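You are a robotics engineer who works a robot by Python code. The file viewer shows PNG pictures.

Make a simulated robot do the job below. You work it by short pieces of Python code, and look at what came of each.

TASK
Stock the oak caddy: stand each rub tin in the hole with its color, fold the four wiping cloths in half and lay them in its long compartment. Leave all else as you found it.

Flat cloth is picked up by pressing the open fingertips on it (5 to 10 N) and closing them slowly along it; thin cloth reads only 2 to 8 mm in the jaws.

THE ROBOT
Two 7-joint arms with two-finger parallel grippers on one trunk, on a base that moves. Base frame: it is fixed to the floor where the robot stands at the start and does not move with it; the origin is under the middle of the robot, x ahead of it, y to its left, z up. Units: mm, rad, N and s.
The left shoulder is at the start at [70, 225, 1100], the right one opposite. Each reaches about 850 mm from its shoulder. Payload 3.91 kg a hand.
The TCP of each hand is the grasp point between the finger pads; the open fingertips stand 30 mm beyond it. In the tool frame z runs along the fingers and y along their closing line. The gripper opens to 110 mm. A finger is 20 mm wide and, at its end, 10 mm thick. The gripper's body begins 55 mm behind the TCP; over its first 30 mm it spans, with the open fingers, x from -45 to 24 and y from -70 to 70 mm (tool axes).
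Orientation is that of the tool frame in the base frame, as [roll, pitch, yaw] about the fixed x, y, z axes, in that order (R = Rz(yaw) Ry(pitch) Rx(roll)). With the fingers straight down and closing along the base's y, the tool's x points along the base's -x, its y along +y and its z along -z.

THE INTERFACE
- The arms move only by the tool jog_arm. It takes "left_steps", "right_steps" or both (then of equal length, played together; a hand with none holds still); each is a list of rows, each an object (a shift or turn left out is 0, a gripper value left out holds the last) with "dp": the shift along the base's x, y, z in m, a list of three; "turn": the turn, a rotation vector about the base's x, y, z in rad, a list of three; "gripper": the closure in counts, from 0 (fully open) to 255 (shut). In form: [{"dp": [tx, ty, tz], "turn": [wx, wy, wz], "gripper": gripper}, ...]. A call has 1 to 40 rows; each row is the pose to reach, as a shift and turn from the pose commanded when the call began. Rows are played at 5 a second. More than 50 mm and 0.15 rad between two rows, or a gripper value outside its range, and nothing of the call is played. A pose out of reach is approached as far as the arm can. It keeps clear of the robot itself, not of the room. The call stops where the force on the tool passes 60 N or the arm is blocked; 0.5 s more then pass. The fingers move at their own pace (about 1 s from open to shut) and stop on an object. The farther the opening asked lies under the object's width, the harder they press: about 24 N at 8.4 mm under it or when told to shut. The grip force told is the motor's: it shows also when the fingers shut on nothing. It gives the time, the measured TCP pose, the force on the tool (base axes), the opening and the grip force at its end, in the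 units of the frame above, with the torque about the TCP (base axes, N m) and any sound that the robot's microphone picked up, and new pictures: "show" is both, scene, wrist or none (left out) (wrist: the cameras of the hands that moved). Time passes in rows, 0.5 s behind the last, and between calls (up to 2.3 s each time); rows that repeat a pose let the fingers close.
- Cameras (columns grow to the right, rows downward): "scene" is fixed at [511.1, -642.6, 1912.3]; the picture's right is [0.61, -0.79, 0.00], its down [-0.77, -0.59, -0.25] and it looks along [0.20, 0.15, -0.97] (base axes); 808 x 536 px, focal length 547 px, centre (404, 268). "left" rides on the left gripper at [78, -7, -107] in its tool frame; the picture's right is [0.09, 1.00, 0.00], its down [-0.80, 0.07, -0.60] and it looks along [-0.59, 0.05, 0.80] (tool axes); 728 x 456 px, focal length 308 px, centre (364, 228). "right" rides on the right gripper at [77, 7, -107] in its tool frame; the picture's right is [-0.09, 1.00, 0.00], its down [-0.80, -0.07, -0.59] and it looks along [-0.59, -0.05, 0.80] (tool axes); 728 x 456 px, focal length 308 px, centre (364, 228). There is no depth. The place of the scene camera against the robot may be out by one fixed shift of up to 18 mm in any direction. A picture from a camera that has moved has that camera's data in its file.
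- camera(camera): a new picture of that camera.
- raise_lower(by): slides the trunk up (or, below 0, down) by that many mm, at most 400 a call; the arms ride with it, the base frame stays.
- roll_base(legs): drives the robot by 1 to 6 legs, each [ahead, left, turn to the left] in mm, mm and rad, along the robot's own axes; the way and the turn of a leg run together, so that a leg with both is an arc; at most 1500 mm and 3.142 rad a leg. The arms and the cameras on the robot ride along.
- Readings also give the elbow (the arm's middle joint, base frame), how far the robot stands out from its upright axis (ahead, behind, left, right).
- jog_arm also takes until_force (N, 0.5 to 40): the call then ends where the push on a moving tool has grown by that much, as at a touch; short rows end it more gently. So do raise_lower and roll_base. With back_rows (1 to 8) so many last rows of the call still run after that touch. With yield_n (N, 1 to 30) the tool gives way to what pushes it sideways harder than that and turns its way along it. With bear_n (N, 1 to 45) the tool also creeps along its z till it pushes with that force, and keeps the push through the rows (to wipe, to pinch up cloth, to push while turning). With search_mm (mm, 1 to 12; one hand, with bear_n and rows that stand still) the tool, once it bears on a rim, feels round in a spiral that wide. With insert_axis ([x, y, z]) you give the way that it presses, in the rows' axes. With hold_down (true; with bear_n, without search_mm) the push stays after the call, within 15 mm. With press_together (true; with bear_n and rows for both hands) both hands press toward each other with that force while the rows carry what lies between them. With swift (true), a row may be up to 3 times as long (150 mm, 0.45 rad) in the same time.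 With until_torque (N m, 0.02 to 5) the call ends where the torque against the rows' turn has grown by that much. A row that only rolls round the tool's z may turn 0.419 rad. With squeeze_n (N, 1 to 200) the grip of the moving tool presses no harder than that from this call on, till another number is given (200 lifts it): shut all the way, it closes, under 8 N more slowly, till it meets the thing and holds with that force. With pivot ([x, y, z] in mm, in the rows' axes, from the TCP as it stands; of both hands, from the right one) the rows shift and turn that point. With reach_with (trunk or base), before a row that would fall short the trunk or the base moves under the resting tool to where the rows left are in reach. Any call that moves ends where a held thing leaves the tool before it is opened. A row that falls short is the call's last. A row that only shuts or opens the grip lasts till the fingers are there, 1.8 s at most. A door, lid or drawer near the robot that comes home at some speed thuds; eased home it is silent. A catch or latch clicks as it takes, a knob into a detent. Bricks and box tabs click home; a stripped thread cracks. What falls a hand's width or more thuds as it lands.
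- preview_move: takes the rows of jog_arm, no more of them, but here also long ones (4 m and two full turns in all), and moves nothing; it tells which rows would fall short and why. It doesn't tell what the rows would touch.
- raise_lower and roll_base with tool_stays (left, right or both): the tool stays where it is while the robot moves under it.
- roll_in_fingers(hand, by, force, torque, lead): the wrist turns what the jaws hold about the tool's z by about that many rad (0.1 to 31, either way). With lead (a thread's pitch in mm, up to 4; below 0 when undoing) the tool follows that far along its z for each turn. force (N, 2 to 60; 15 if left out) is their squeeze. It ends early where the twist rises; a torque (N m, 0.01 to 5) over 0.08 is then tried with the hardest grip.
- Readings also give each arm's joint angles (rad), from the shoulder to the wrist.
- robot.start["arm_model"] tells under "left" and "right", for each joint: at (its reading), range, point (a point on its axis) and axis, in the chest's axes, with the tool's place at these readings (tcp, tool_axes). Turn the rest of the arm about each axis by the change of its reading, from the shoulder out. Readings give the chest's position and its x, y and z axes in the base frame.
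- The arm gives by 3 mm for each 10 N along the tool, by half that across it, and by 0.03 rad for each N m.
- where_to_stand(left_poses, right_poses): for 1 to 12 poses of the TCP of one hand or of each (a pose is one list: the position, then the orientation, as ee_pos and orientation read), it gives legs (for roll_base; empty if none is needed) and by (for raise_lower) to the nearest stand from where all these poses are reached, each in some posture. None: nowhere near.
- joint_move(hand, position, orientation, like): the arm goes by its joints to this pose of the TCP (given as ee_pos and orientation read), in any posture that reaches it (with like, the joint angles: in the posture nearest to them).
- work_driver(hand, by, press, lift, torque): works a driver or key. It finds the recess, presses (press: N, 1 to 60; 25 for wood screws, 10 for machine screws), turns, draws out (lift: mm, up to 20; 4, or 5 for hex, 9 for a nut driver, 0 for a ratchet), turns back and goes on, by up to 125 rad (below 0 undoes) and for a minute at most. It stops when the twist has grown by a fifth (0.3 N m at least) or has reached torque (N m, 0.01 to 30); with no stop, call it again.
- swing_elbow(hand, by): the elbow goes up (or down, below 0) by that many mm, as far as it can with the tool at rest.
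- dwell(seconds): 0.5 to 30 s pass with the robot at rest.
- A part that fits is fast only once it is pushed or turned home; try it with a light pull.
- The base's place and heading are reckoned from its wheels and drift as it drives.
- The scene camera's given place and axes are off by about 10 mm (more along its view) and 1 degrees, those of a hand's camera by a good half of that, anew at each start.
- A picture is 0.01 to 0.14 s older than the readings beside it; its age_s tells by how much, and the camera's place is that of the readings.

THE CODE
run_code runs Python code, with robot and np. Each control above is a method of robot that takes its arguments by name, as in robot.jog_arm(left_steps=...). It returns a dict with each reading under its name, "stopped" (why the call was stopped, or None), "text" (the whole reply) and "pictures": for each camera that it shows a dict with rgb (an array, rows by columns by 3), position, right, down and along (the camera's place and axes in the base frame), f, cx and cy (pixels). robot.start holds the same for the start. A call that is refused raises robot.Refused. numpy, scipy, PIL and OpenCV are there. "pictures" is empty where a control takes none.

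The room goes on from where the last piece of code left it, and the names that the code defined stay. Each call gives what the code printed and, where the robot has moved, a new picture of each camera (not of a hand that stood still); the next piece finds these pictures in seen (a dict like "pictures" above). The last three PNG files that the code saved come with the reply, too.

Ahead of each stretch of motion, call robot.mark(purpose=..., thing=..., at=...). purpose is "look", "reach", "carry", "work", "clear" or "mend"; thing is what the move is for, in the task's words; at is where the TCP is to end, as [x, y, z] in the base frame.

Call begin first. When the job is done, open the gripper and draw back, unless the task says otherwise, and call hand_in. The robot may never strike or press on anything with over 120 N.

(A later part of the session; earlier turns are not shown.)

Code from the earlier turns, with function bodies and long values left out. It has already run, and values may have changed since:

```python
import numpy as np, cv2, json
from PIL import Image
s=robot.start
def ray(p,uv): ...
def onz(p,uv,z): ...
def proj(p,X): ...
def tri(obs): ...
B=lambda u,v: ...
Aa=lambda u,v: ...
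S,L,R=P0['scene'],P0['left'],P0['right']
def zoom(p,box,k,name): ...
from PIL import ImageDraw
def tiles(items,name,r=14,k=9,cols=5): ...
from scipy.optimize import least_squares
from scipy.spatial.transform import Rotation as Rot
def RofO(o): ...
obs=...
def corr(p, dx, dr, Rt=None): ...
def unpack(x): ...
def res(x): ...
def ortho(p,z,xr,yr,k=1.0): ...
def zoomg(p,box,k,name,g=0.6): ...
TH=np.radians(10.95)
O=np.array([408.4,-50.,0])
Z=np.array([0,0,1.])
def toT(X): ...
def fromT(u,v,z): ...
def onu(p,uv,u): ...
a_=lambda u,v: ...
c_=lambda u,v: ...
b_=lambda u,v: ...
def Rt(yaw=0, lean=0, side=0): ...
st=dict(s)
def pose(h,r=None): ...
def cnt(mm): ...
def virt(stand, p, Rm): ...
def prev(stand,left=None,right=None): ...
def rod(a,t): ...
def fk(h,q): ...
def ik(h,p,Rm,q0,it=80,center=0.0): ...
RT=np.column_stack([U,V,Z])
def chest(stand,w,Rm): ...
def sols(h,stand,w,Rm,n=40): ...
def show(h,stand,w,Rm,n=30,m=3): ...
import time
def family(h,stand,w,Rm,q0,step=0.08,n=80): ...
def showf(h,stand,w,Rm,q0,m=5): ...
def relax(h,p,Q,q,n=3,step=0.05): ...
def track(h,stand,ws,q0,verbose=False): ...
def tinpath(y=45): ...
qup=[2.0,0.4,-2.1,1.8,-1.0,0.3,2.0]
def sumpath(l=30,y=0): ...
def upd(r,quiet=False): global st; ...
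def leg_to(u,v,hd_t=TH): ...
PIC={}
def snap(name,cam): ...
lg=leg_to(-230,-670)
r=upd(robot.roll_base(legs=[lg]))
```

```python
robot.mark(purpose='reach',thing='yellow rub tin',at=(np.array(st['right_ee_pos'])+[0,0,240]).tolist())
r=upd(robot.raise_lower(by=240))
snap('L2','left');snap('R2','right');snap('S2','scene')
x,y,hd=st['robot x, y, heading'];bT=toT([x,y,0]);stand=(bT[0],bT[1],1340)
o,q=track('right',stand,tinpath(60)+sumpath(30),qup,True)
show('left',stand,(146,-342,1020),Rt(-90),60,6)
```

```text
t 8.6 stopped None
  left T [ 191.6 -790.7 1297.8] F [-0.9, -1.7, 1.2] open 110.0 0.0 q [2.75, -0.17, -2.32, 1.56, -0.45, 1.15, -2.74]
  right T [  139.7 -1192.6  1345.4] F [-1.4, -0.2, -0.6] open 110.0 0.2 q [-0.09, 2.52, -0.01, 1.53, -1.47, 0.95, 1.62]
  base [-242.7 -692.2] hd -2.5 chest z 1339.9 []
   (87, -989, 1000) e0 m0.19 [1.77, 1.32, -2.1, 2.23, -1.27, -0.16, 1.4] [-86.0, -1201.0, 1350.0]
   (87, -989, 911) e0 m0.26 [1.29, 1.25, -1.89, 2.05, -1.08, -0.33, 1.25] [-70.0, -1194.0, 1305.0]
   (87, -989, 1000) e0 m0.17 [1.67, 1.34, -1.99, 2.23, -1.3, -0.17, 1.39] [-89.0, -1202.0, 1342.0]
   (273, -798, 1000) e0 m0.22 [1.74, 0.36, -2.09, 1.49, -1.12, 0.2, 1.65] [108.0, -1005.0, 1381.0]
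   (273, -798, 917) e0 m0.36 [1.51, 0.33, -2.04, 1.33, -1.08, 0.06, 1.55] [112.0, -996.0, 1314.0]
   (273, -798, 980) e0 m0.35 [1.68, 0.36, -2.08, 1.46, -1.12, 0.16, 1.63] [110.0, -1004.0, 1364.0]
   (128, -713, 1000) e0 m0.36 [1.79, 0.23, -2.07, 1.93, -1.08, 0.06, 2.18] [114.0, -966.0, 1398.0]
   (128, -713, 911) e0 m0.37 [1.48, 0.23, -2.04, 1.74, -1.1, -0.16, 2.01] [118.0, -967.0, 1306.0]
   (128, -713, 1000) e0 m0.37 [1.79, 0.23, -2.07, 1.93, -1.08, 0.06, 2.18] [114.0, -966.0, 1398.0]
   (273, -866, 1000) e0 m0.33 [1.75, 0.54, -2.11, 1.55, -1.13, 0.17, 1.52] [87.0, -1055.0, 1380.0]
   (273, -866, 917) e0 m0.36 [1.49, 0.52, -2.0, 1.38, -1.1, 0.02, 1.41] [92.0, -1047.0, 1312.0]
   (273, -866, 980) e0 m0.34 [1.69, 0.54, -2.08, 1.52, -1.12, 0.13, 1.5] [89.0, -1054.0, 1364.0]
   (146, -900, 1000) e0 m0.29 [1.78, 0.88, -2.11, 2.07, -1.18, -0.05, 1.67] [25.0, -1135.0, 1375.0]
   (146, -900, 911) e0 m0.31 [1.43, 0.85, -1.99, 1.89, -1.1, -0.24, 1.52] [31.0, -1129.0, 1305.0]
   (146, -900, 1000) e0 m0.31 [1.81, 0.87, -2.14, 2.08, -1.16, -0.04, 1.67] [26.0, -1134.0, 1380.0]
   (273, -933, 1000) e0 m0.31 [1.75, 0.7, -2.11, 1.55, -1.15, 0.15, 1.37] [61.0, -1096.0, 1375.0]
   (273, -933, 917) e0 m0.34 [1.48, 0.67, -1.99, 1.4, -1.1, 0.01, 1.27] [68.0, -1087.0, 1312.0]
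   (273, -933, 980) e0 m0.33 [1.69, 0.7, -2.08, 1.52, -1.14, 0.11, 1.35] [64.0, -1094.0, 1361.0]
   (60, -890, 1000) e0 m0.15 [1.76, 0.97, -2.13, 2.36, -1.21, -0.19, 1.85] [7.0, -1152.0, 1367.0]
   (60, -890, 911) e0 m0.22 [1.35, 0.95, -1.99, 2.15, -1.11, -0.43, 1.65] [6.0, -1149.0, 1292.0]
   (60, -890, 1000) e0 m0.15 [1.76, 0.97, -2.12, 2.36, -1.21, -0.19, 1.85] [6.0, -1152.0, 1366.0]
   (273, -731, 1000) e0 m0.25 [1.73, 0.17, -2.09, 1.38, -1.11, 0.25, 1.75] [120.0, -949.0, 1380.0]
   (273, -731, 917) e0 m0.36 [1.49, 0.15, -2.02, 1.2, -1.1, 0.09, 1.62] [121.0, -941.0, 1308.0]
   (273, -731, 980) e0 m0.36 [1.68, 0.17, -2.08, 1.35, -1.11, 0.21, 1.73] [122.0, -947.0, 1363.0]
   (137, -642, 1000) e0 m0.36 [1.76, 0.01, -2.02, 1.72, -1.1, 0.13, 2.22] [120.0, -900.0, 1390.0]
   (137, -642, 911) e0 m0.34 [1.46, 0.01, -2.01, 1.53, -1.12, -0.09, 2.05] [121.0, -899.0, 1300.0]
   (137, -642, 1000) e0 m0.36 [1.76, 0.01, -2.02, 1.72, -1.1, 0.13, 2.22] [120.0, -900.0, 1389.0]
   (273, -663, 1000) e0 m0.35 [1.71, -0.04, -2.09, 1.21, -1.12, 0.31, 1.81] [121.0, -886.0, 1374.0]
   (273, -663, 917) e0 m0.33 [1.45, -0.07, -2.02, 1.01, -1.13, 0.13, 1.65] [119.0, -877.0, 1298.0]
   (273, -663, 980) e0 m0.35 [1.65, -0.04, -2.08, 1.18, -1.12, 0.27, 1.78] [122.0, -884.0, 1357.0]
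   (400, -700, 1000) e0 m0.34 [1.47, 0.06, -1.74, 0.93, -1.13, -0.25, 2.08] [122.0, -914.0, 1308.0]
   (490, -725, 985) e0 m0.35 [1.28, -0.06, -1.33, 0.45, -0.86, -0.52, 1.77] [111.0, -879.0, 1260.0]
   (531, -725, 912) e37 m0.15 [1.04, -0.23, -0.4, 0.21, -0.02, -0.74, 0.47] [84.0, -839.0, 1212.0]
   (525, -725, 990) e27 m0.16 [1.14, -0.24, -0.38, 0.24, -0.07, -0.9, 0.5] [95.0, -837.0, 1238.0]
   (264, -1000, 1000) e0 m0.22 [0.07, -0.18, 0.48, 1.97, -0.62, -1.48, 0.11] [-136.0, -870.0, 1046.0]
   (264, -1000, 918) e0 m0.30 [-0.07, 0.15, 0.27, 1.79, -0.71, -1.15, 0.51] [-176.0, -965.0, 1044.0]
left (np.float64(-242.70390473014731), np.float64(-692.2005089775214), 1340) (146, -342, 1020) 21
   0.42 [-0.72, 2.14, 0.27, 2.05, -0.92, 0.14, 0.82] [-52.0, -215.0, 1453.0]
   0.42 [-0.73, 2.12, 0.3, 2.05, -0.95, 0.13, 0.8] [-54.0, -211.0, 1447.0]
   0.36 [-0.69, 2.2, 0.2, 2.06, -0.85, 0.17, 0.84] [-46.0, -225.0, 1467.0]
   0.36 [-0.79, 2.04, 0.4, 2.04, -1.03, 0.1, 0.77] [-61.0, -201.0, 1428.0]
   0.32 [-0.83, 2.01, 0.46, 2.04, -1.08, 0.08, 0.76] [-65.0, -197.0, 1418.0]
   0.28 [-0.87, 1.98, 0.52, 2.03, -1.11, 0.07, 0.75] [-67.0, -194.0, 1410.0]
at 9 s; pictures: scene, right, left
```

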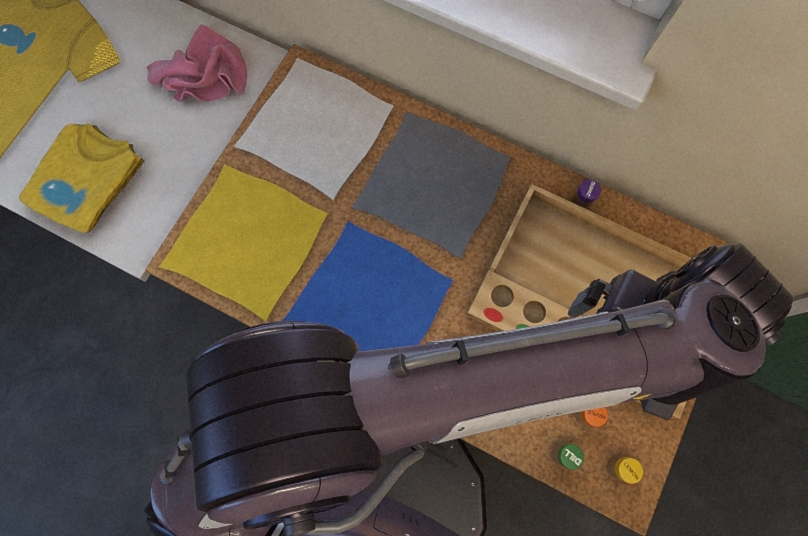

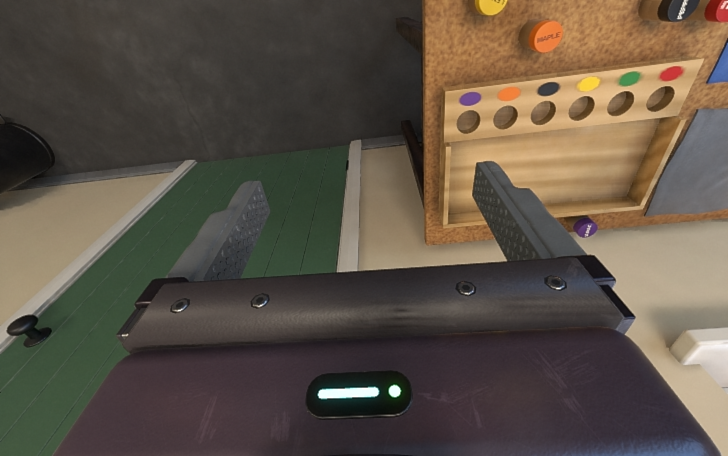

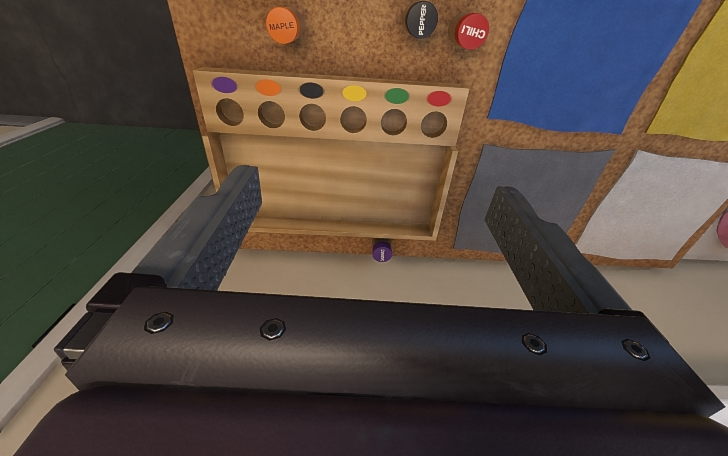

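```python
from scipy.ndimage import map_coordinates, gaussian_filter
COL=['red','green','yellow','black','orange','purple']
PT={ # point observations: name -> {pic:(u,v)}
}
for n,o in obs.items():
    if n in('dill','lemon'):continue
    PT[n]={c+'0':uv for c,uv in o.items()}
PT['cadnr'].update({'L1':(74.5,116),'L2':(193,70.5),'R1':(483,139.5),'R2':(446,84.5)})
PT['cadnl']={'S0':Aa(153,652),'L1':(536,143),'L2':(467.5,88),'R2':(704,60)}
PT['cadfl']={'S0':Aa(408,137),'L2':(438,239.5),'R2':(643,210)}
PT['cadfr']={'S0':Aa(1228,517),'R2':(441,227)}
PT['cadwr']={'S0':Aa(1092,885),'L1':(104,217),'L2':(202,135),'R2':(443,148)}
PT['Bfr'].update({'L1':(556,181),'L2':(490,119),'R2':(709,83)})
PT['Gnr'].update({'L1':(543,217),'L2':(484,145),'R2':(696,110)})
PT['Gfr']={'S0':B(1335,446),'L2':(454,248),'R2':(646,215.5)}
PT['Gnl']={'S0':B(777,623),'L2':(613,150)}
PT['Bfl']={'S0':B(764,668),'L2':(622,133)}
PT['Wnr']={'S0':B(711,595),'L2':(638,150.5)}
PT['Wfr']={'S0':B(922,264),'L2':(577,256)}
PT['Wfl']={'S0':B(586,98),'L2':(672,260)}
PT['Yfr']={'S0':B(691,641),'L2':(646,133)}
PT['Tfr']={'S0':Aa(1278,408),'R2':(426,244)}
items=[(PIC[c],uv,n+' '+c) for n,o in PT.items() for c,uv in o.items() if c[1]!='0' or n in('cadnl','cadfl','cadfr','cadwr','Gfr','Gnl','Bfl','Wnr','Wfr','Wfl','Yfr','Tfr')]
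print(len(items));tiles(items,'a.png',r=10,k=10,cols=7)
```

```text
40
at 9 s; pictures: a.png
```

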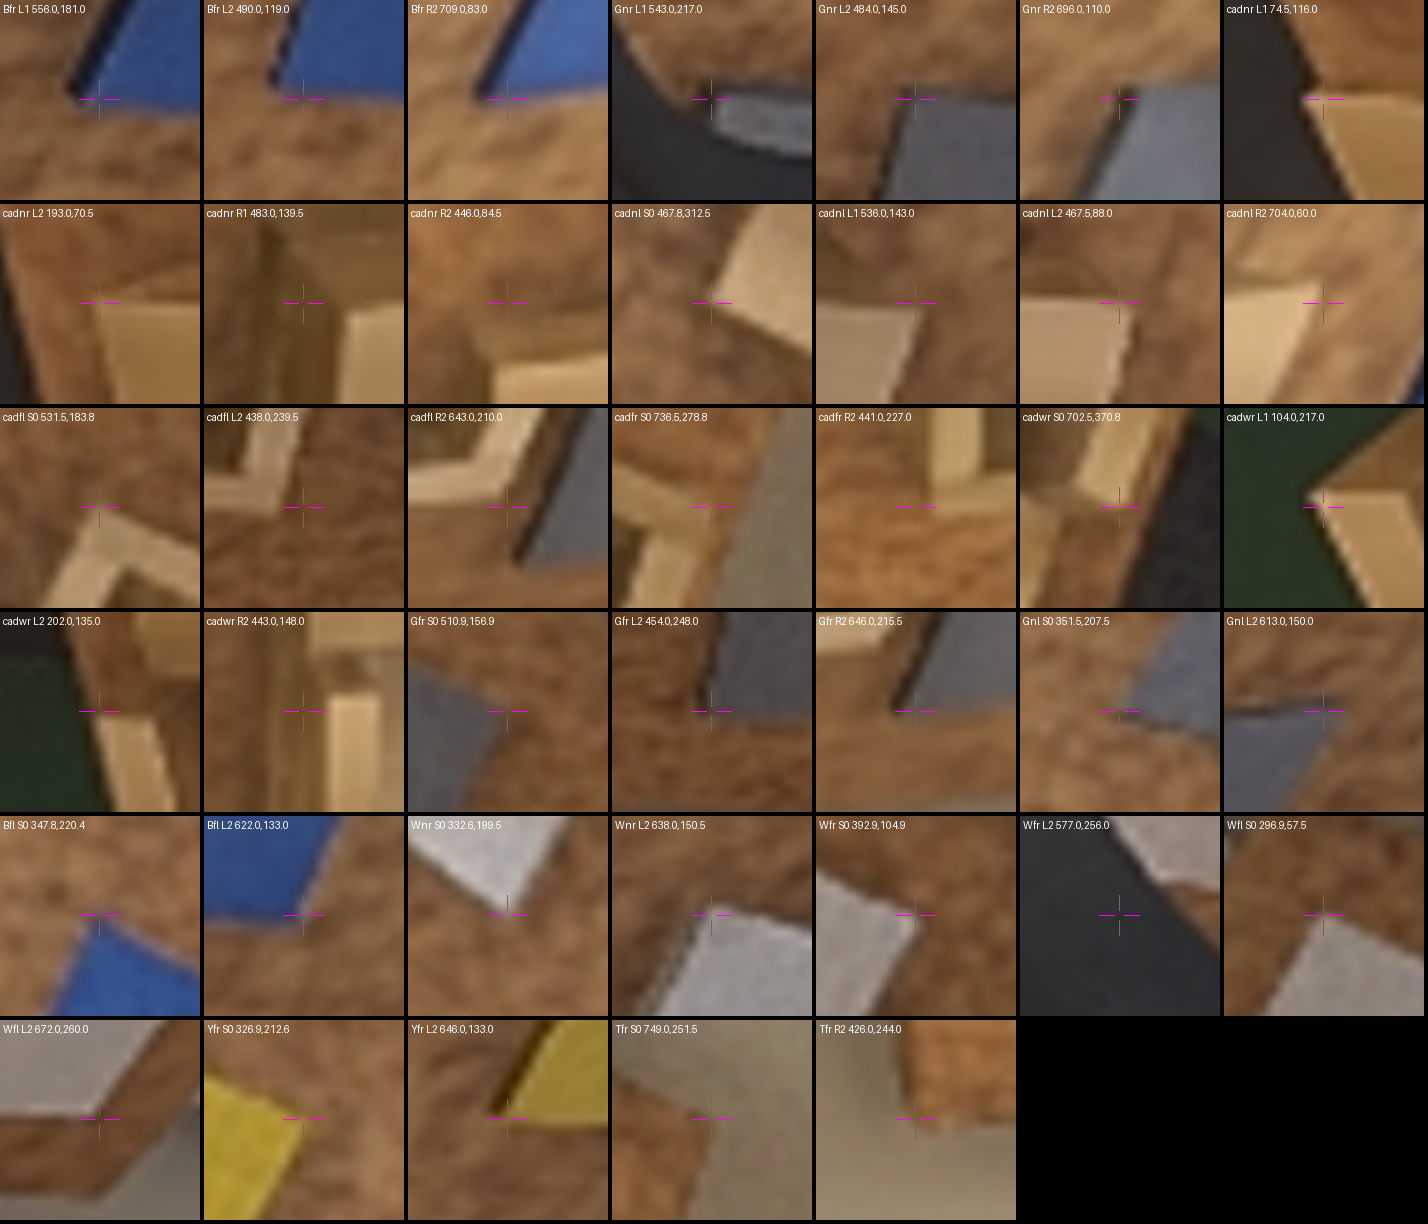

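```python
fix={'Bfr':{'L1':(553.7,181.5),'L2':(487.5,118.3),'R2':(706.7,83.6)},'Gnr':{'L1':(543.2,216.5),'L2':(483.5,144.3),'R2':(698,108.5)},
'cadnr':{'L1':(72,115.3),'L2':(192.5,70.5),'R1':(487.3,140.7),'R2':(444.7,91)},'cadnl':{'S0':(467.5,312.6),'L1':(536.7,144),'L2':(469,88.2),'R2':(704,58)},
'cadfl':{'S0':(531.5,183.7),'L2':(435.5,240.2),'R2':(642.7,209)},'cadfr':{'S0':(736.5,279),'R2':(442.6,228)},
'cadwr':{'S0':(701.8,371.2),'L1':(102.3,215.6),'L2':(201.7,135.4),'R2':(445.5,146.5)},'Gfr':{'S0':(511.2,157),'L2':(453.5,249),'R2':(644.5,216.3)},
'Gnl':{'L2':(615.7,149.3)},'Bfl':{'S0':(347.6,220.2),'L2':(621.3,134.2)},'Wnr':{'S0':(332.8,199.6),'L2':(637.8,149.5)},'Wfl':{'L2':(671.5,259.7)},'Yfr':{'S0':(327.5,212.8),'L2':(645,133.3)},'Tfr':{'R2':(426,245.3)}}
for n,o in fix.items(): PT[n].update(o)
PT.pop('Wfr')
# rough centres of the circles, to start from
CEN={'hred':{'S0':Aa(289,583),'L1':(474,194),'L2':(433,124),'R2':(659,97)},'hyellow':{'S0':Aa(549,712),'L1':(346,188),'L2':(353,119),'R2':(581,107),'R1':(692,163)},
'hpurple':{'S0':Aa(952,910),'L1':(146,177),'L2':(229,111),'R2':(468,121)},
'torange':{'S0':Aa(664,1059),'L1':(207,45),'L2':(281,26),'R2':(548,37),'R1':(672,62)},'tpurple':{'S0':Aa(641,157),'L2':(382,255),'R2':(588,230),'R1':(673,318)},'tred':{'S0':Aa(133,808),'L1':(565,57),'L2':(474,32)}}
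GRP={'S0':0,'L0':0,'R0':0,'L1':1,'R1':1,'L2':1,'R2':1}
PAR={};PRI={}
def addp(n,val,sig=None):
    PAR[n]=np.array(val,float)
    if sig is not None: PRI[n]=(np.array(val,float),np.array(sig,float))
addp('scene',np.zeros(6),[14]*3+[.014]*3);addp('left',np.zeros(6),[4]*3+[.008]*3);addp('right',np.zeros(6),[4]*3+[.008]*3)
addp('fk',np.zeros(6),[.004,.004,.004,.004,.004,.004])
addp('g0',np.zeros(3),[15,15,.015])
for n in GRP:
    if n[0]!='S': addp('n'+n,np.zeros(6),[.5]*3+[.0015]*3)
addp('zt',[841]);addp('zh',[875]);addp('ztin',[903]);addp('rh',[21.5]);addp('rt',[21]);addp('dot',[20,12.5]);addp('zw',[890])
for n,o in PT.items(): addp(n,toT(tri([(PIC[c],uv) for c,uv in o.items()])[0]))
for i,c in enumerate(COL): addp('h'+c,[273,-663-67.5*i]);addp('d'+c,[231,-663-67.5*i])
for c,w in dict(red=(137.5,-642.4),black=(128,-713.3),orange=(146.1,-899.8),green=(60.5,-890.2),yellow=(86.9,-988.8),purple=(540.7,-725.3)).items(): addp('t'+c,w)
def cam(n,P=None):
    P=P or PAR;p=PIC[n];h=p['cam'];c=P[h]
    q=corr(p,c[:3],c[3:],None if h=='scene' else p['Rt'])
    if 'n'+n in P: q=corr(q,P['n'+n][:3],P['n'+n][3:])
    g='g%s'%GRP.get(n,GCUR)
    if h!='scene' and g in P:
        Q=rod(Z,P[g][2]);b=np.array([p['base'][0],p['base'][1],0])
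        q['position']=Q@(q['position']-b)+b+[P[g][0],P[g][1],0]
        for k in('right','down','along'):q[k]=Q@q[k]
    i=['scene','left','right'].index(h);q['f']=p['f']*(1+P['fk'][i]);q['k1']=P['fk'][3+i]
    return q
GCUR=1
def projT(q,W):
    X=O+np.asarray(W,float)@RT.T-q['position'];d=X@q['along'];a=(X@q['right'])/d;b=(X@q['down'])/d;k=1+q.get('k1',0)*(a*a+b*b)
    return np.stack([q['cx']+q['f']*a*k,q['cy']+q['f']*b*k],-1)
def backT(q,uv,z):
    uv=np.asarray(uv,float);a=(uv[...,0]-q['cx'])/q['f'];b=(uv[...,1]-q['cy'])/q['f'];k=1+q.get('k1',0)*(a*a+b*b)
    d=q['along']+(a/k)[...,None]*q['right']+(b/k)[...,None]*q['down'];X=q['position']+d*((z-q['position'][2])/d[...,2])[...,None]
    return (X-O)@RT
def circ(n,ang,P=None):
    P=P or PAR;k=n[0];z=P['ztin'][0] if k=='t' else P['zh'][0]+(.3 if k=='d' else 0)
    ru,rv=(P['dot'][1],P['dot'][0]) if k=='d' else [P['rt' if k=='t' else 'rh'][0]]*2
    return np.stack([P[n][0]+ru*np.cos(ang),P[n][1]+rv*np.sin(ang),np.full(len(ang),z)],-1)
EDG={}
def resid(P,useCEN):
    r=[(P[n]-a)/b for n,(a,b) in PRI.items()];cs={n:cam(n,P) for n in GRP}
    for n,o in PT.items():
        for c,uv in o.items(): r.append((projT(cs[c],P[n])-uv)/.6)
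        if n[0] in'YBGW': r.append([(P[n][2]-P['zt'][0]-2.8)/.7])
        if n[0]=='T': r.append([(P[n][2]-P['zt'][0])/.5])
        if n in('cadnr','cadnl'): r.append([(P[n][2]-P['zh'][0])/.3])
        if n in('cadfr','cadfl','cadwr'): r.append([(P[n][2]-P['zw'][0])/.3])
    if useCEN:
        for n,o in CEN.items():
            for c,uv in o.items(): r.append((projT(cs[c],np.r_[P[n],P['ztin' if n[0]=='t' else 'zh']])-uv)/1.2)
    for (c,n),(ang,pts,nr) in EDG.items():
        r.append(((projT(cs[c],circ(n,ang,P))-pts)*nr).sum(1)/1.0)
    return np.concatenate(r)
def solve(useCEN=False,names=None):
    names=names or list(PAR);idx=np.cumsum([0]+[len(PAR[n]) for n in names])
    def un(x):
        P=dict(PAR);P.update({n:x[idx[i]:idx[i+1]] for i,n in enumerate(names)});return P
    x0=np.concatenate([PAR[n] for n in names])
    f=least_squares(lambda x:np.r_[resid(un(x),useCEN),(x-x0)/300],x0,x_scale='jac',loss='soft_l1',max_nfev=15)
    PAR.update(un(f.x));sd=np.sqrt(np.diag(np.linalg.inv(f.jac.T@f.jac)));global SD;SD={n:sd[idx[i]:idx[i+1]] for i,n in enumerate(names)}
    print('cost %.1f n %d'%(f.cost,len(f.fun)))
def report():
    for n in('scene','left','right'): print(n,PAR[n][:3],np.round(np.degrees(PAR[n][3:]),2).tolist(),SD.get(n,np.zeros(6))[:3])
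    print('fk',np.round(PAR['fk'],4).tolist(),'g0',np.round(PAR['g0'],3).tolist())
    for n in['zt','zh','zw','ztin','rh','rt','dot']+['h'+c for c in COL]+['t'+c for c in COL]: print(n,PAR[n],SD.get(n),end=' | ')
    print()
t0=time.time();solve(True);report();print(time.time()-t0)
```

```text
cost 214.2 n 434
scene [4.  3.  5.3] [0.14, -0.16, 0.17] [8.4 7.  7.5]
left [ 0.4 -1.3  2.8] [0.16, 0.22, -0.19] [3.2 3.4 4.2]
right [ 0.8 -0.1 -3.4] [0.04, -0.06, 0.08] [3.3 3.3 4.4]
fk [-0.0011, 0.0018, -0.0062, -0.0017, 0.0004, -0.0048] g0 [0.161, -1.194, -0.003]
zt [842.7] [5.1] | zh [873.] [5.] | zw [899.1] [5.2] | ztin [902.7] [4.8] | rh [21.5] [300.] | rt [21.] [300.] | dot [20.  12.5] [300. 300.] | hred [ 272.  -670.1] [3.9 4.2] | hgreen [ 273.  -730.5] [300. 300.] | hyellow [ 271.  -807.4] [3.6 3.8] | hblack [ 273.  -865.5] [300. 300.] | horange [ 273. -933.] [300. 300.] | hpurple [  268.2 -1013.5] [3.6 3.6] | tred [ 137.6 -644.5] [3.7 4.1] | tgreen [  60.5 -890.2] [300. 300.] | tyellow [  86.9 -988.8] [300. 300.] | tblack [ 128.  -713.3] [300. 300.] | torange [ 142.4 -907.7] [3.3 3.4] | tpurple [ 542.  -736.2] [4.8 4.6] | 
1.9118282794952393
at 9 s; pictures: none, as the robot has not moved
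```

```python
def solve(useCEN=False,names=None,it=8):
    names=names or list(PAR);idx=np.cumsum([0]+[len(PAR[n]) for n in names])
    def un(x):
        P=dict(PAR);P.update({n:x[idx[i]:idx[i+1]] for i,n in enumerate(names)});return P
    x=np.concatenate([PAR[n] for n in names]);npri=sum(len(a) for a,b in PRI.values())
    for k in range(it):
        r=resid(un(x),useCEN);J=np.empty((len(r),len(x)))
        for i in range(len(x)):
            d=x.copy();d[i]+=1e-5;J[:,i]=(resid(un(d),useCEN)-r)/1e-5
        w=1/np.sqrt(1+(r/1.5)**2) if k<it//2 else 1/(1+(r/2)**2);w[:npri]=1
        H=J.T@(J*w[:,None])+np.eye(len(x))/300**2;x=x-np.linalg.solve(H,J.T@(w*r))
    PAR.update(un(x));sd=np.sqrt(np.diag(np.linalg.inv(H)));global SD;SD={n:sd[idx[i]:idx[i+1]] for i,n in enumerate(names)}
    r=resid(PAR,useCEN);print('prior chi2 %.1f of %d; obs rms %.2f n %d'%((r[:npri]**2).sum(),npri,np.sqrt((r[npri:]**2).mean()),len(r)-npri))
solve(True);report()
for n,o in PT.items(): print(n,PAR[n],{c:np.round(projT(cam(c),PAR[n])-uv,1).tolist() for c,uv in o.items()})
for n,o in CEN.items(): print(n,{c:np.round(projT(cam(c),np.r_[PAR[n],PAR['ztin' if n[0]=='t' else 'zh']])-uv,1).tolist() for c,uv in o.items()})
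```

```text
prior chi2 13.8 of 63; obs rms 0.43 n 198
scene [3.7 2.6 0.9] [0.24, -0.36, -0.06] [6.  4.8 5.8]
left [-2.  -3.4  6.5] [0.18, 0.43, -0.43] [3. 3. 3.]
right [ 2.4  3.4 -6.4] [0.33, -0.16, 0.01] [3.1 3.  3. ]
fk [-0.0003, 0.0014, -0.0014, -0.0007, -0.0007, -0.0021] g0 [10.744, 4.057, -0.017]
zt [841.5] [3.5] | zh [873.6] [3.4] | zw [894.8] [3.5] | ztin [903.6] [3.3] | rh [21.5] [300.] | rt [21.] [300.] | dot [20.  12.5] [300. 300.] | hred [ 272.2 -672.1] [3.6 3.5] | hgreen [ 273.  -730.5] [300. 300.] | hyellow [ 271.3 -807.9] [3.3 3.2] | hblack [ 273.  -865.5] [300. 300.] | horange [ 273. -933.] [300. 300.] | hpurple [  268.8 -1012.1] [3.2 3.1] | tred [ 138.5 -647.5] [3.4 3.4] | tgreen [  60.5 -890.2] [300. 300.] | tyellow [  86.9 -988.8] [300. 300.] | tblack [ 128.  -713.3] [300. 300.] | torange [ 143.8 -907.2] [3. 3.] | tpurple [ 541.4 -737.4] [4.1 4. ] | 
Ynr [  26.7 -278.2  844.5] {'S0': [0.1, 0.1], 'L0': [0.1, -0.1], 'R0': [-0.0, 0.0]}
Ynl [ 24.9 -28.4 844.3] {'S0': [-0.0, -0.0], 'L0': [-0.0, -0.0]}
Yfl [278.5 -29.1 844.6] {'S0': [0.1, -0.0], 'L0': [0.2, -0.5], 'R0': [-0.1, 0.3]}
Bnl [  30.7 -305.2  844.3] {'S0': [-0.1, 0.1], 'L0': [-0.0, 0.2], 'R0': [-0.0, -0.1]}
Bnr [  14.8 -554.2  844.4] {'S0': [0.0, -0.2], 'R0': [-0.1, -0.1]}
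Bfr [ 267.4 -572.2  844.2] {'S0': [-0.0, -0.2], 'L0': [-0.2, -0.2], 'L1': [0.2, 0.3], 'L2': [-0.2, 0.1], 'R2': [-0.1, -0.2]}
Gnr [ 313.9 -566.2  844.6] {'S0': [0.1, -0.1], 'L0': [0.1, 0.1], 'L1': [0.2, -0.3], 'L2': [0.0, -0.2], 'R2': [-0.3, 0.3]}
Wnl [322.  -24.7 844.4] {'S0': [0.5, -0.1], 'R0': [0.2, -0.2]}
Tnr [   -6.1 -1082.3   841.4] {'S0': [-0.3, -0.4], 'R0': [-0.5, 0.3]}
Tnl [  6.1  -3.5 841.5] {'S0': [-1.8, 0.6], 'L0': [-0.1, 0.3]}
cadnr [  209.4 -1056.7   873.7] {'S0': [-0.5, 0.1], 'R0': [0.5, -0.2], 'L1': [0.0, 0.4], 'L2': [-0.4, -0.3], 'R1': [-0.2, -0.2], 'R2': [-0.0, 0.1]}
cadnl [ 214.4 -626.   873.6] {'S0': [0.3, -0.5], 'L1': [-0.2, -0.2], 'L2': [0.2, -0.0], 'R2': [0.1, -0.1]}
cadfl [ 504.2 -629.6  894.8] {'S0': [-0.1, 0.1], 'L2': [0.2, 0.2], 'R2': [-0.3, -0.1]}
cadfr [  499.5 -1059.4   894.7] {'S0': [0.1, 0.1], 'R2': [0.2, 0.1]}
cadwr [  304.1 -1057.1   894.8] {'S0': [0.7, -0.2], 'L1': [-0.1, -0.3], 'L2': [0.2, 0.2], 'R2': [0.2, -0.2]}
Gfr [ 566.7 -567.4  844.4] {'S0': [-0.3, -0.1], 'L2': [-0.3, 0.1], 'R2': [-0.1, -0.1]}
Gnl [ 311.9 -316.7  844.4] {'S0': [-0.2, 0.0], 'L2': [-0.2, 0.0]}
Bfl [ 283.4 -322.1  844.5] {'S0': [-0.5, -0.0], 'L2': [-0.4, -0.0]}
Wnr [ 310.3 -274.3  844.3] {'S0': [0.2, 0.0], 'L2': [0.2, 0.0]}
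Wfl [574.5 -38.  844.3] {'S0': [-0.0, 0.1], 'L2': [-0.0, 0.1]}
Yfr [ 279.8 -278.6  844.2] {'S0': [0.3, -0.0], 'L2': [0.2, 0.0]}
Tfr [  592.9 -1088.8   841.4] {'S0': [0.3, 0.3], 'R2': [0.7, 0.3]}
hred {'S0': [0.1, 1.1], 'L1': [-0.7, 0.5], 'L2': [0.7, -0.4], 'R2': [1.1, 0.7]}
hyellow {'S0': [-0.2, 0.5], 'L1': [-0.8, 0.0], 'L2': [0.2, 0.0], 'R2': [0.3, 0.5], 'R1': [0.5, 0.3]}
hpurple {'S0': [-0.1, 1.0], 'L1': [-0.1, 0.1], 'L2': [0.5, 0.5], 'R2': [0.0, 0.1]}
torange {'S0': [0.3, -0.4], 'L1': [-0.0, -0.1], 'L2': [0.2, -0.3], 'R2': [-0.1, -0.3], 'R1': [0.1, 0.3]}
tpurple {'S0': [-0.0, 0.3], 'L2': [0.6, -0.2], 'R2': [-0.2, 0.1], 'R1': [-0.2, 0.3]}
tred {'S0': [-0.0, -0.6], 'L1': [0.2, -0.2], 'L2': [-0.6, 0.1]}
at 9 s; pictures: none, as the robot has not moved
```

```python
for i,c in enumerate(COL):
    PAR['h'+c]=PAR['hred']+(PAR['hpurple']-PAR['hred'])*i/5 if 0<i<5 else PAR['h'+c]
for c,uv in zip(COL,[(252,659),(382,724),(514,790),(649,857),(784,925),(922,994)]): PAR['d'+c]=backT(cam('S0'),Aa(*uv),PAR['zh'][0])[:2]
for c,uv in dict(black=(265,899),green=(568,1229),yellow=(803,1283)).items(): PAR['t'+c]=backT(cam('S0'),Aa(*uv),PAR['ztin'][0])[:2]
def edges(c,n,w=2.5,N=28,thr=5,skip=None):
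    q=cam(c);img=gaussian_filter(PIC[c]['rgb'].astype(float),(.6,.6,0));ang=np.linspace(0,2*np.pi,N,endpoint=False)
    p=projT(q,circ(n,ang));t=projT(q,circ(n,ang+.01))-p;nr=np.stack([t[:,1],-t[:,0]],1);nr/=np.linalg.norm(nr,axis=1)[:,None]
    ss=np.arange(-w-.5,w+.51,.1);out=[]
    for i in range(N):
        xy=p[i]+ss[:,None]*nr[i]
        if xy.min()<1 or xy[:,0].max()>img.shape[1]-2 or xy[:,1].max()>img.shape[0]-2: continue
        if skip is not None and skip(p[i],ang[i]): continue
        v=np.stack([map_coordinates(img[...,k],[xy[:,1],xy[:,0]],order=3,prefilter=False) for k in range(3)],1)
        g=np.linalg.norm(v[10:]-v[:-10],axis=1);j=int(np.argmax(g))
        if g[j]<thr or j in(0,len(g)-1): continue
        out.append((ang[i],xy[j+5],nr[i]))
    if len(out)>=6: EDG[(c,n)]=tuple(np.array(a) for a in zip(*out))
    else: EDG.pop((c,n),None)
H_=['h'+c for c in COL];D_=['d'+c for c in COL];T_=['t'+c for c in COL]
VIS={'S0':H_+D_+T_,'R0':['tgreen','tyellow'],'L1':['hgreen','hyellow','hpurple']+D_+['torange','tblack','tred'],'L2':H_+D_+['torange','tblack','tred','tpurple'],
'R1':['horange','hblack','hyellow','dpurple','dorange','dblack','torange','tpurple'],'R2':H_+D_+['torange','tpurple']}
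def alledges(w):
    for c,ns in VIS.items():
        for n in ns: edges(c,n,w)
alledges(3);solve(True,it=4);alledges(1.8);solve(False,it=4);report()
def overlay(c,box,k,name=None,ns=None):
    p=PIC[c];im=Image.fromarray(p['rgb']).crop(box);im=im.resize((int(im.width*k),int(im.height*k)),Image.BICUBIC);d=ImageDraw.Draw(im);q=cam(c)
    tr=lambda uv:((uv-np.array(box[:2])+.5)*k-.5)
    for n in ns or H_+D_+T_:
        for a in tr(projT(q,circ(n,np.linspace(0,2*np.pi,40)))): d.ellipse([a[0]-1,a[1]-1,a[0]+1,a[1]+1],fill=(0,255,255))
    if name: im.save(name)
    return im
overlay('L1',(60,0,620,240),2.8,'a.png');overlay('R1',(470,0,728,340),4,'b.png')
```

```text
prior chi2 14.4 of 63; obs rms 0.42 n 2109
prior chi2 14.6 of 63; obs rms 0.30 n 2069
scene [ 4.7  1.3 -1.4] [0.28, -0.29, 0.06] [4.5 4.1 5.2]
left [-1.3 -3.1  6.9] [0.2, 0.39, -0.57] [2.9 2.9 2.9]
right [ 1.7  3.2 -7. ] [0.27, -0.1, -0.21] [3.  2.9 2.9]
fk [-0.0005, 0.0016, -0.0011, -0.0009, 0.0004, -0.0004] g0 [10.283, 2.394, -0.018]
zt [842.] [3.2] | zh [873.8] [3.1] | zw [895.1] [3.2] | ztin [903.2] [3.] | rh [21.9] [0.1] | rt [20.6] [0.1] | dot [19.4 11.9] [0.1 0.1] | hred [ 272.9 -671.3] [3.2 3.1] | hgreen [ 272.1 -739.3] [3.1 3. ] | hyellow [ 271.6 -807.3] [3. 3.] | hblack [ 270.9 -875.3] [3. 3.] | horange [ 270.3 -943.3] [3.  2.9] | hpurple [  269.7 -1011.1] [3.  2.9] | tred [ 137.  -647.6] [3.2 3.1] | tgreen [  57.4 -896. ] [3.  2.9] | tyellow [  82.6 -996.1] [3.  2.9] | tblack [ 127.8 -718.8] [3.1 3. ] | torange [ 143.5 -906.6] [2.9 2.8] | tpurple [ 539.9 -737.1] [3.4 3.5] |
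at 9 s; pictures: a.png, b.png
```

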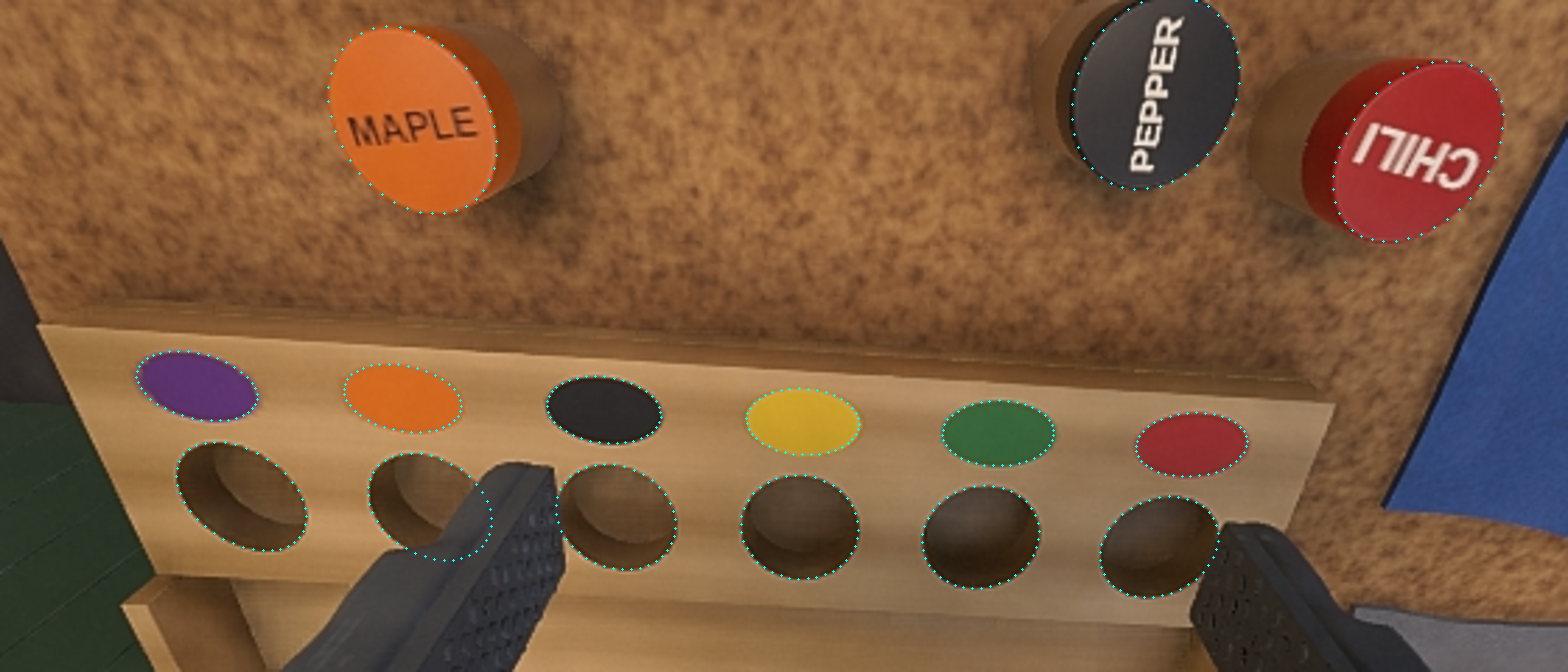

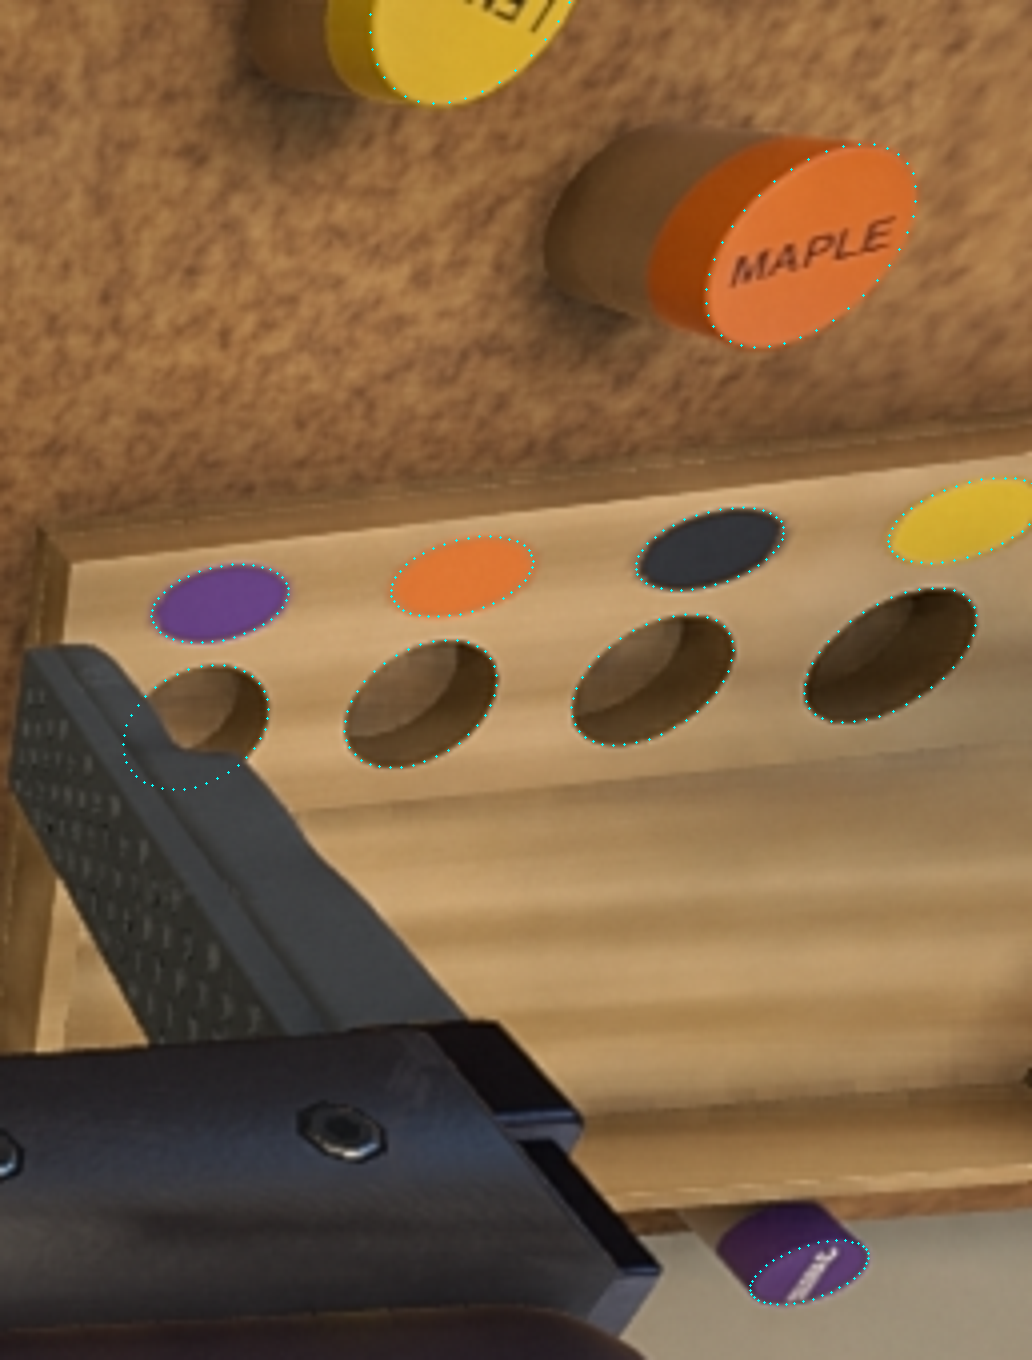

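```python
for q7 in(-2,1,2.5):
    o,q=track('left',stand,[((148,-345,1010),Rt(-90)),((148,-345,873),Rt(-90)),((148,-345,1080),Rt(-90)),((400,-602,1080),Rt(-90))],[1.8,.6,-2.1,1.9,-1.1,0,q7],True)
ws=tinpath(60)
r=prev(None,None,ws[:18])
```

```text
(148, -345, 1010) e465 m0.00 [1.8, -0.4, -2.44, 2.51, -1.44, -0.45, -2.83] [91.0, -594.0, 1388.0]
   (148, -345, 873) e487 m0.00 [1.72, -0.4, -2.44, 2.51, -1.44, -0.49, -2.83] [94.0, -594.0, 1366.0]
   (148, -345, 1080) e478 m0.00 [1.83, -0.4, -2.43, 2.51, -1.47, -0.44, -2.84] [89.0, -594.0, 1396.0]
   (400, -602, 1080) e598 m0.00 [1.8, -0.27, -2.54, 2.49, -1.47, -1.07, -2.91] [105.0, -557.0, 1391.0]
   (148, -345, 1010) e0 m0.19 [1.87, 1.27, -2.15, 1.99, -1.27, -0.04, 0.69] [-74.0, -183.0, 1360.0]
   (148, -345, 873) e0 m0.26 [1.23, 1.16, -1.84, 1.73, -1.01, -0.22, 0.53] [-48.0, -198.0, 1288.0]
   (148, -345, 1080) e0 m0.09 [2.29, 1.25, -2.39, 2.06, -1.36, 0.13, 0.74] [-86.0, -184.0, 1400.0]
   (400, -602, 1080) e0 m0.15 [1.78, -0.07, -2.33, 0.68, -1.21, 0.72, 0.8] [118.0, -501.0, 1389.0]
   (148, -345, 1010) e0 m0.19 [1.86, 1.27, -2.14, 1.99, -1.27, -0.04, 0.69] [-74.0, -183.0, 1359.0]
   (148, -345, 873) e0 m0.26 [1.22, 1.16, -1.83, 1.73, -1.01, -0.22, 0.52] [-49.0, -198.0, 1288.0]
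   (148, -345, 1080) e0 m0.09 [2.29, 1.25, -2.38, 2.06, -1.37, 0.13, 0.74] [-86.0, -184.0, 1399.0]
   (400, -602, 1080) e0 m0.15 [1.79, -0.07, -2.34, 0.69, -1.19, 0.73, 0.82] [118.0, -500.0, 1391.0]
right hand would fall short: row 4, 5, 6, 7, 8, 9, 10, 11, 12, 13, 14, 15, 16, 17, 18 (row 4: the arm would meet the other arm; short by 137.0 mm and 0.0 rad; another posture of the arm reaches the last pose; with reach_with the robot looks for a place from which the rows are in reach)
at 9 s; pictures: scene
```

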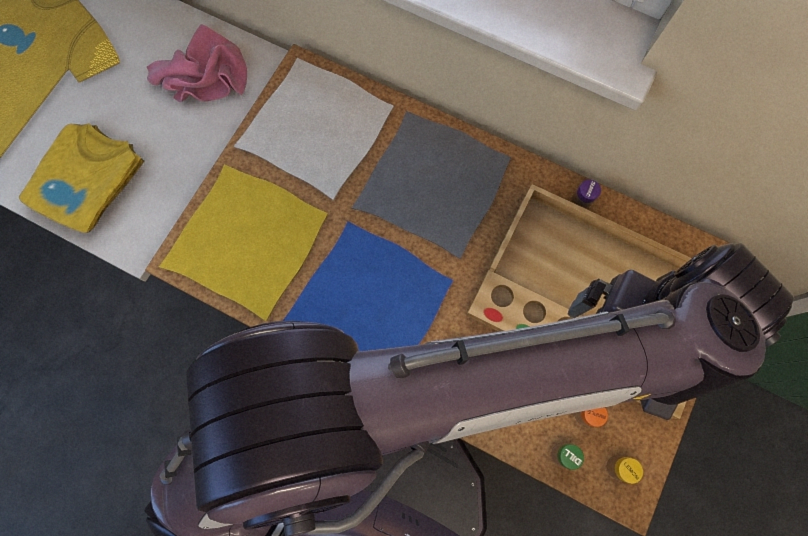

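```python
def eul(Rm): return Rot.from_matrix(Rm).as_euler('xyz').tolist()
w=(152,-350,1000)
robot.mark(purpose='reach',thing='blue wiping cloth',at=fromT(*w).tolist())
r=upd(robot.joint_move(hand='left',position=fromT(*w).tolist(),orientation=eul(Rt(-90)),like=[1.83,1.25,-2.12,1.97,-1.25,-0.05,0.68]))
snap('L3','left')
r=prev(None,None,tinpath(60)[:18])
```

```text
t 13.6 stopped None
  left T [ 152.3 -350.2  999.6] F [-0.6, 0.2, 1.5] open 110.0 0.1 q [1.79, 1.36, -2.08, 2.02, -1.28, -0.09, 0.68]
  right T [  140.  -1191.3  1346.3] F [-1.1, -0.5, -0.6] open 110.0 0.0 q [-0.09, 2.52, -0.01, 1.52, -1.47, 0.96, 1.62]
  base [-242.7 -692.2] hd -2.5 chest z 1339.4 []
right hand would fall short: row 4, 5, 6, 7, 8, 9, 10, 11, 12, 13, 14, 15, 16, 17, 18 (row 4: joint 1, 2 at its end (1 is at the shoulder); short by 123.0 mm and 0.0 rad; another posture of the arm reaches the last pose; with reach_with the robot looks for a place from which the rows are in reach)
at 14 s; pictures: scene, left
```

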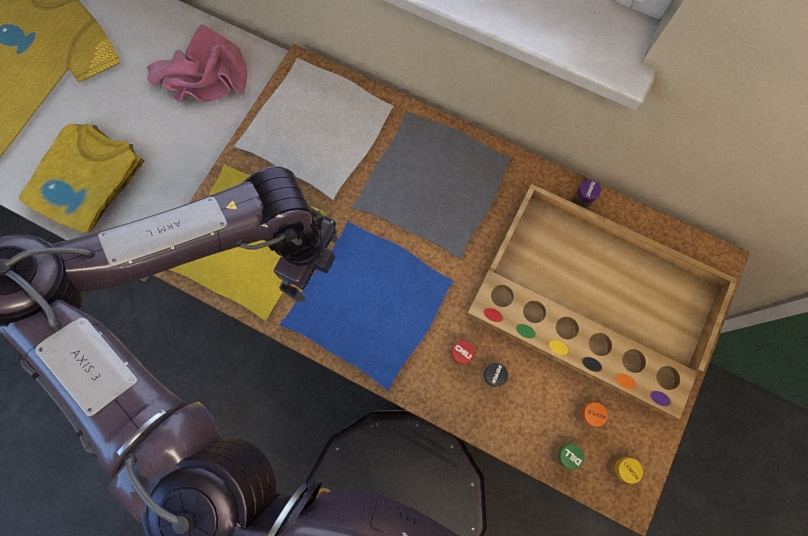

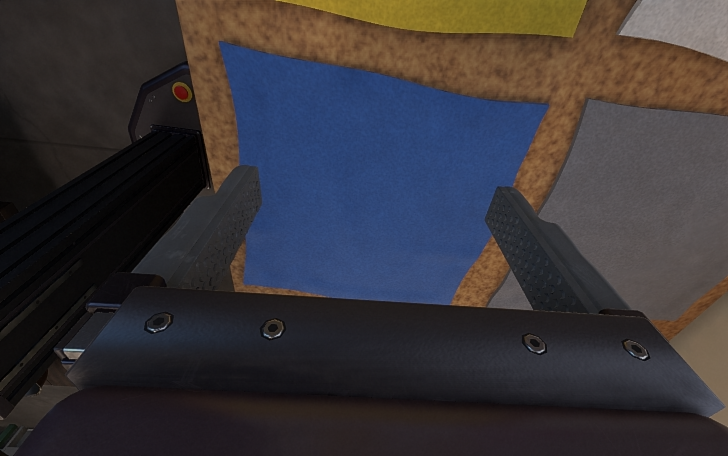

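```python
GRP['L3']=1;addp('nL3',np.zeros(6),[.6]*3+[.0015]*3)
new={'Bnl':(219,41.5),'Bfl':(549.5,104),'Gnl':(589.5,98.5),'Yfr':(573,38),'Wnr':(617.5,35)}
items=[(PIC['L3'],uv,n) for n,uv in new.items()]
def projtool(h,X):
    n='L3' if h=='left' else 'R2';P=dict(PAR);P.pop('n'+n);q=cam(n,P);p=PIC[n];return projT(q,toT(p['tcp']+p['Rt']@np.array(X,float)))
for h,n in(('left','L2'),('right','R2')):
    for X_ in[(10,-55,30),(-10,-55,30),(10,55,30),(-10,55,30),(10,65,30)]: items.append((PIC[n],projtool(h,X_),h+str(X_)))
tiles(items,'a.png',r=18,k=8,cols=5)
```

```text
at 14 s; pictures: a.png
```

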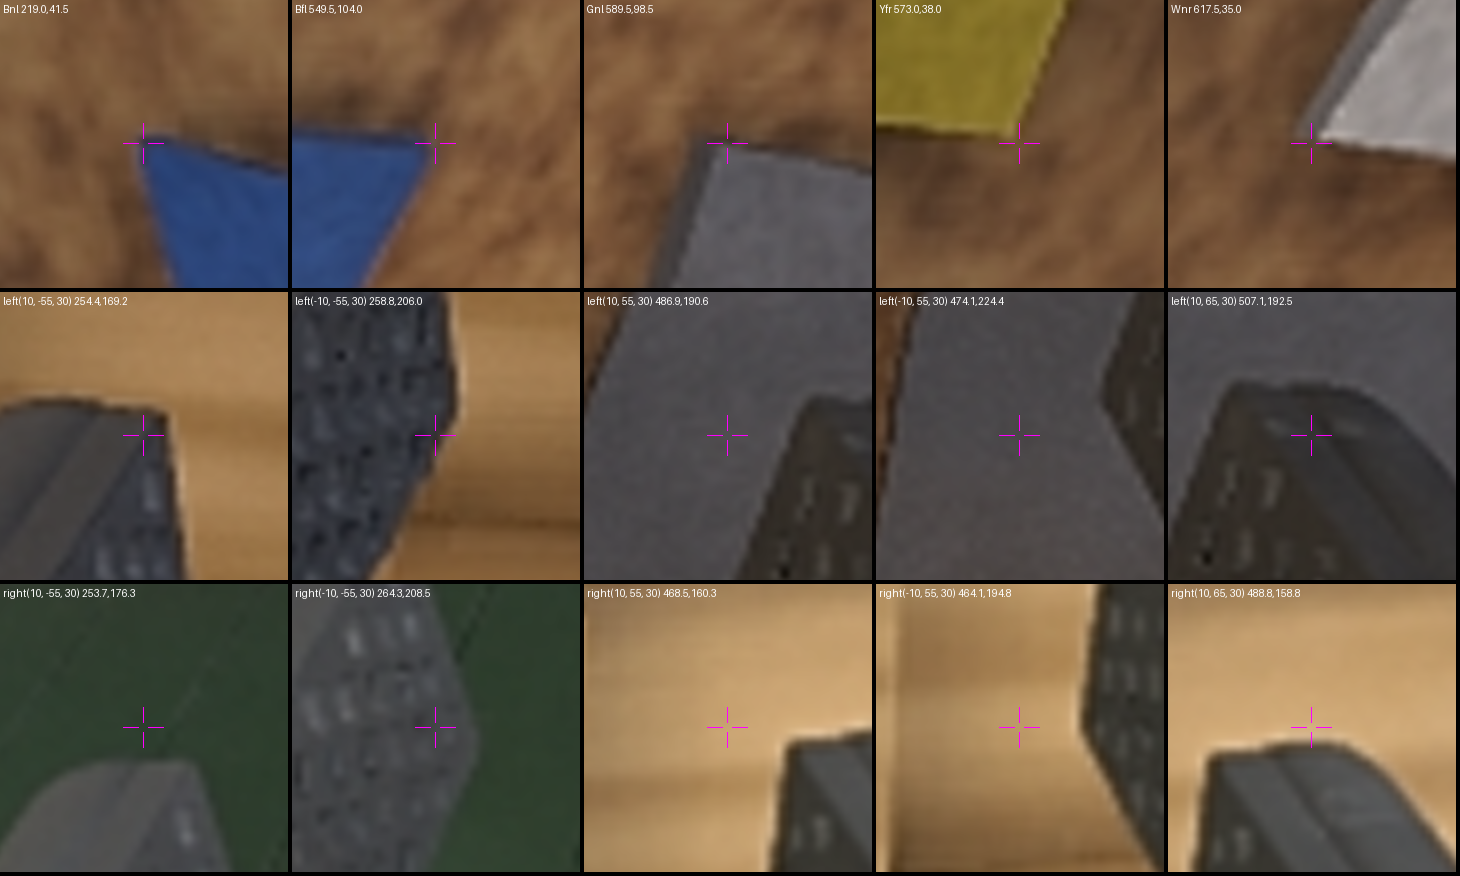

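```python
for n,uv in {'Bnl':(218.3,41.3),'Bfl':(549.4,104),'Gnl':(588,98.3),'Yfr':(572.6,37),'Wnr':(618.2,34.3)}.items(): PT[n]['L3']=uv
TIP={'left':[(257.3,166.4),(261.5,203.5),(497,185.5),(484.4,218.6)],'right':[(260,180.6),(269.7,210.5),(476,162.4),(471.7,195.4)]}
addp('tip',[9.5,55,29.5],[1,.6,1])
_res0=resid
def resid(P,useCEN):
    r=[_res0(P,useCEN)];a,b,c=P['tip'];X=np.array([(a,-b,c),(-a,-b,c),(a,b,c),(-a,b,c)])
    for h,n in(('left','L2'),('right','R2')):
        P2=dict(P);P2.pop('n'+n);P2.pop('g1',None);p=PIC[n];r.append(((projT(cam(n,P2),(p['tcp']+X@p['Rt'].T-O)@RT)-TIP[h])/.7).ravel())
    return np.concatenate(r)
solve(it=4);report();print(PAR['tip'],np.round(resid(PAR,False)[-16:]*.7,1))
for n in new: print(n,projT(cam('L3'),PAR[n])-PT[n]['L3'])
zoomg(PIC['L3'],(0,40,260,456),3,'a.png',0.45)
```

```text
prior chi2 20.0 of 72; obs rms 0.31 n 2095
scene [10.3 -0.1 -2.6] [0.3, -0.29, -0.51] [3.5 2.9 4.2]
left [-5.2 -6.1  8.2] [0.19, 0.4, 0.02] [0.7 0.3 1.3]
right [ 2.8  0.6 -6.7] [0.28, -0.12, 0.35] [0.8 0.3 1.5]
fk [-0.0005, 0.0007, 0.0002, -0.0009, -0.0001, 0.0001] g0 [17.712, 5.673, -0.018]
zt [841.3] [1.5] | zh [873.] [1.4] | zw [894.3] [1.7] | ztin [902.5] [1.4] | rh [21.9] [0.1] | rt [20.6] [0.1] | dot [19.4 11.9] [0.1 0.1] | hred [ 277.3 -676.2] [0.7 0.6] | hgreen [ 275.9 -744.1] [0.7 0.5] | hyellow [ 274.6 -812.1] [0.7 0.5] | hblack [ 273.3 -880. ] [0.8 0.5] | horange [ 272. -948.] [0.8 0.5] | hpurple [  270.7 -1015.8] [0.8 0.5] | tred [ 141.8 -651.1] [0.6 0.6] | tgreen [  59.6 -898.7] [0.8 0.7] | tyellow [  83.8 -998.9] [0.9 0.7] | tblack [ 131.9 -722.2] [0.6 0.5] | torange [ 145.6 -910. ] [0.7 0.4] | tpurple [ 543.5 -744.6] [1.  0.7] | 
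[ 9.5 55.4 29.4] [ 0.   0.   0.3 -1.  -0.1  0.4 -0.4  0.7 -0.3 -0.3  0.   0.3  0.1  0.   0.1 -0.1]
Bnl [0.1 0.1]
Bfl [ 0.  -0.2]
Gnl [0.1 0. ]
Yfr [0. 0.]
Wnr [-0.1  0. ]
at 14 s; pictures: a.png
```

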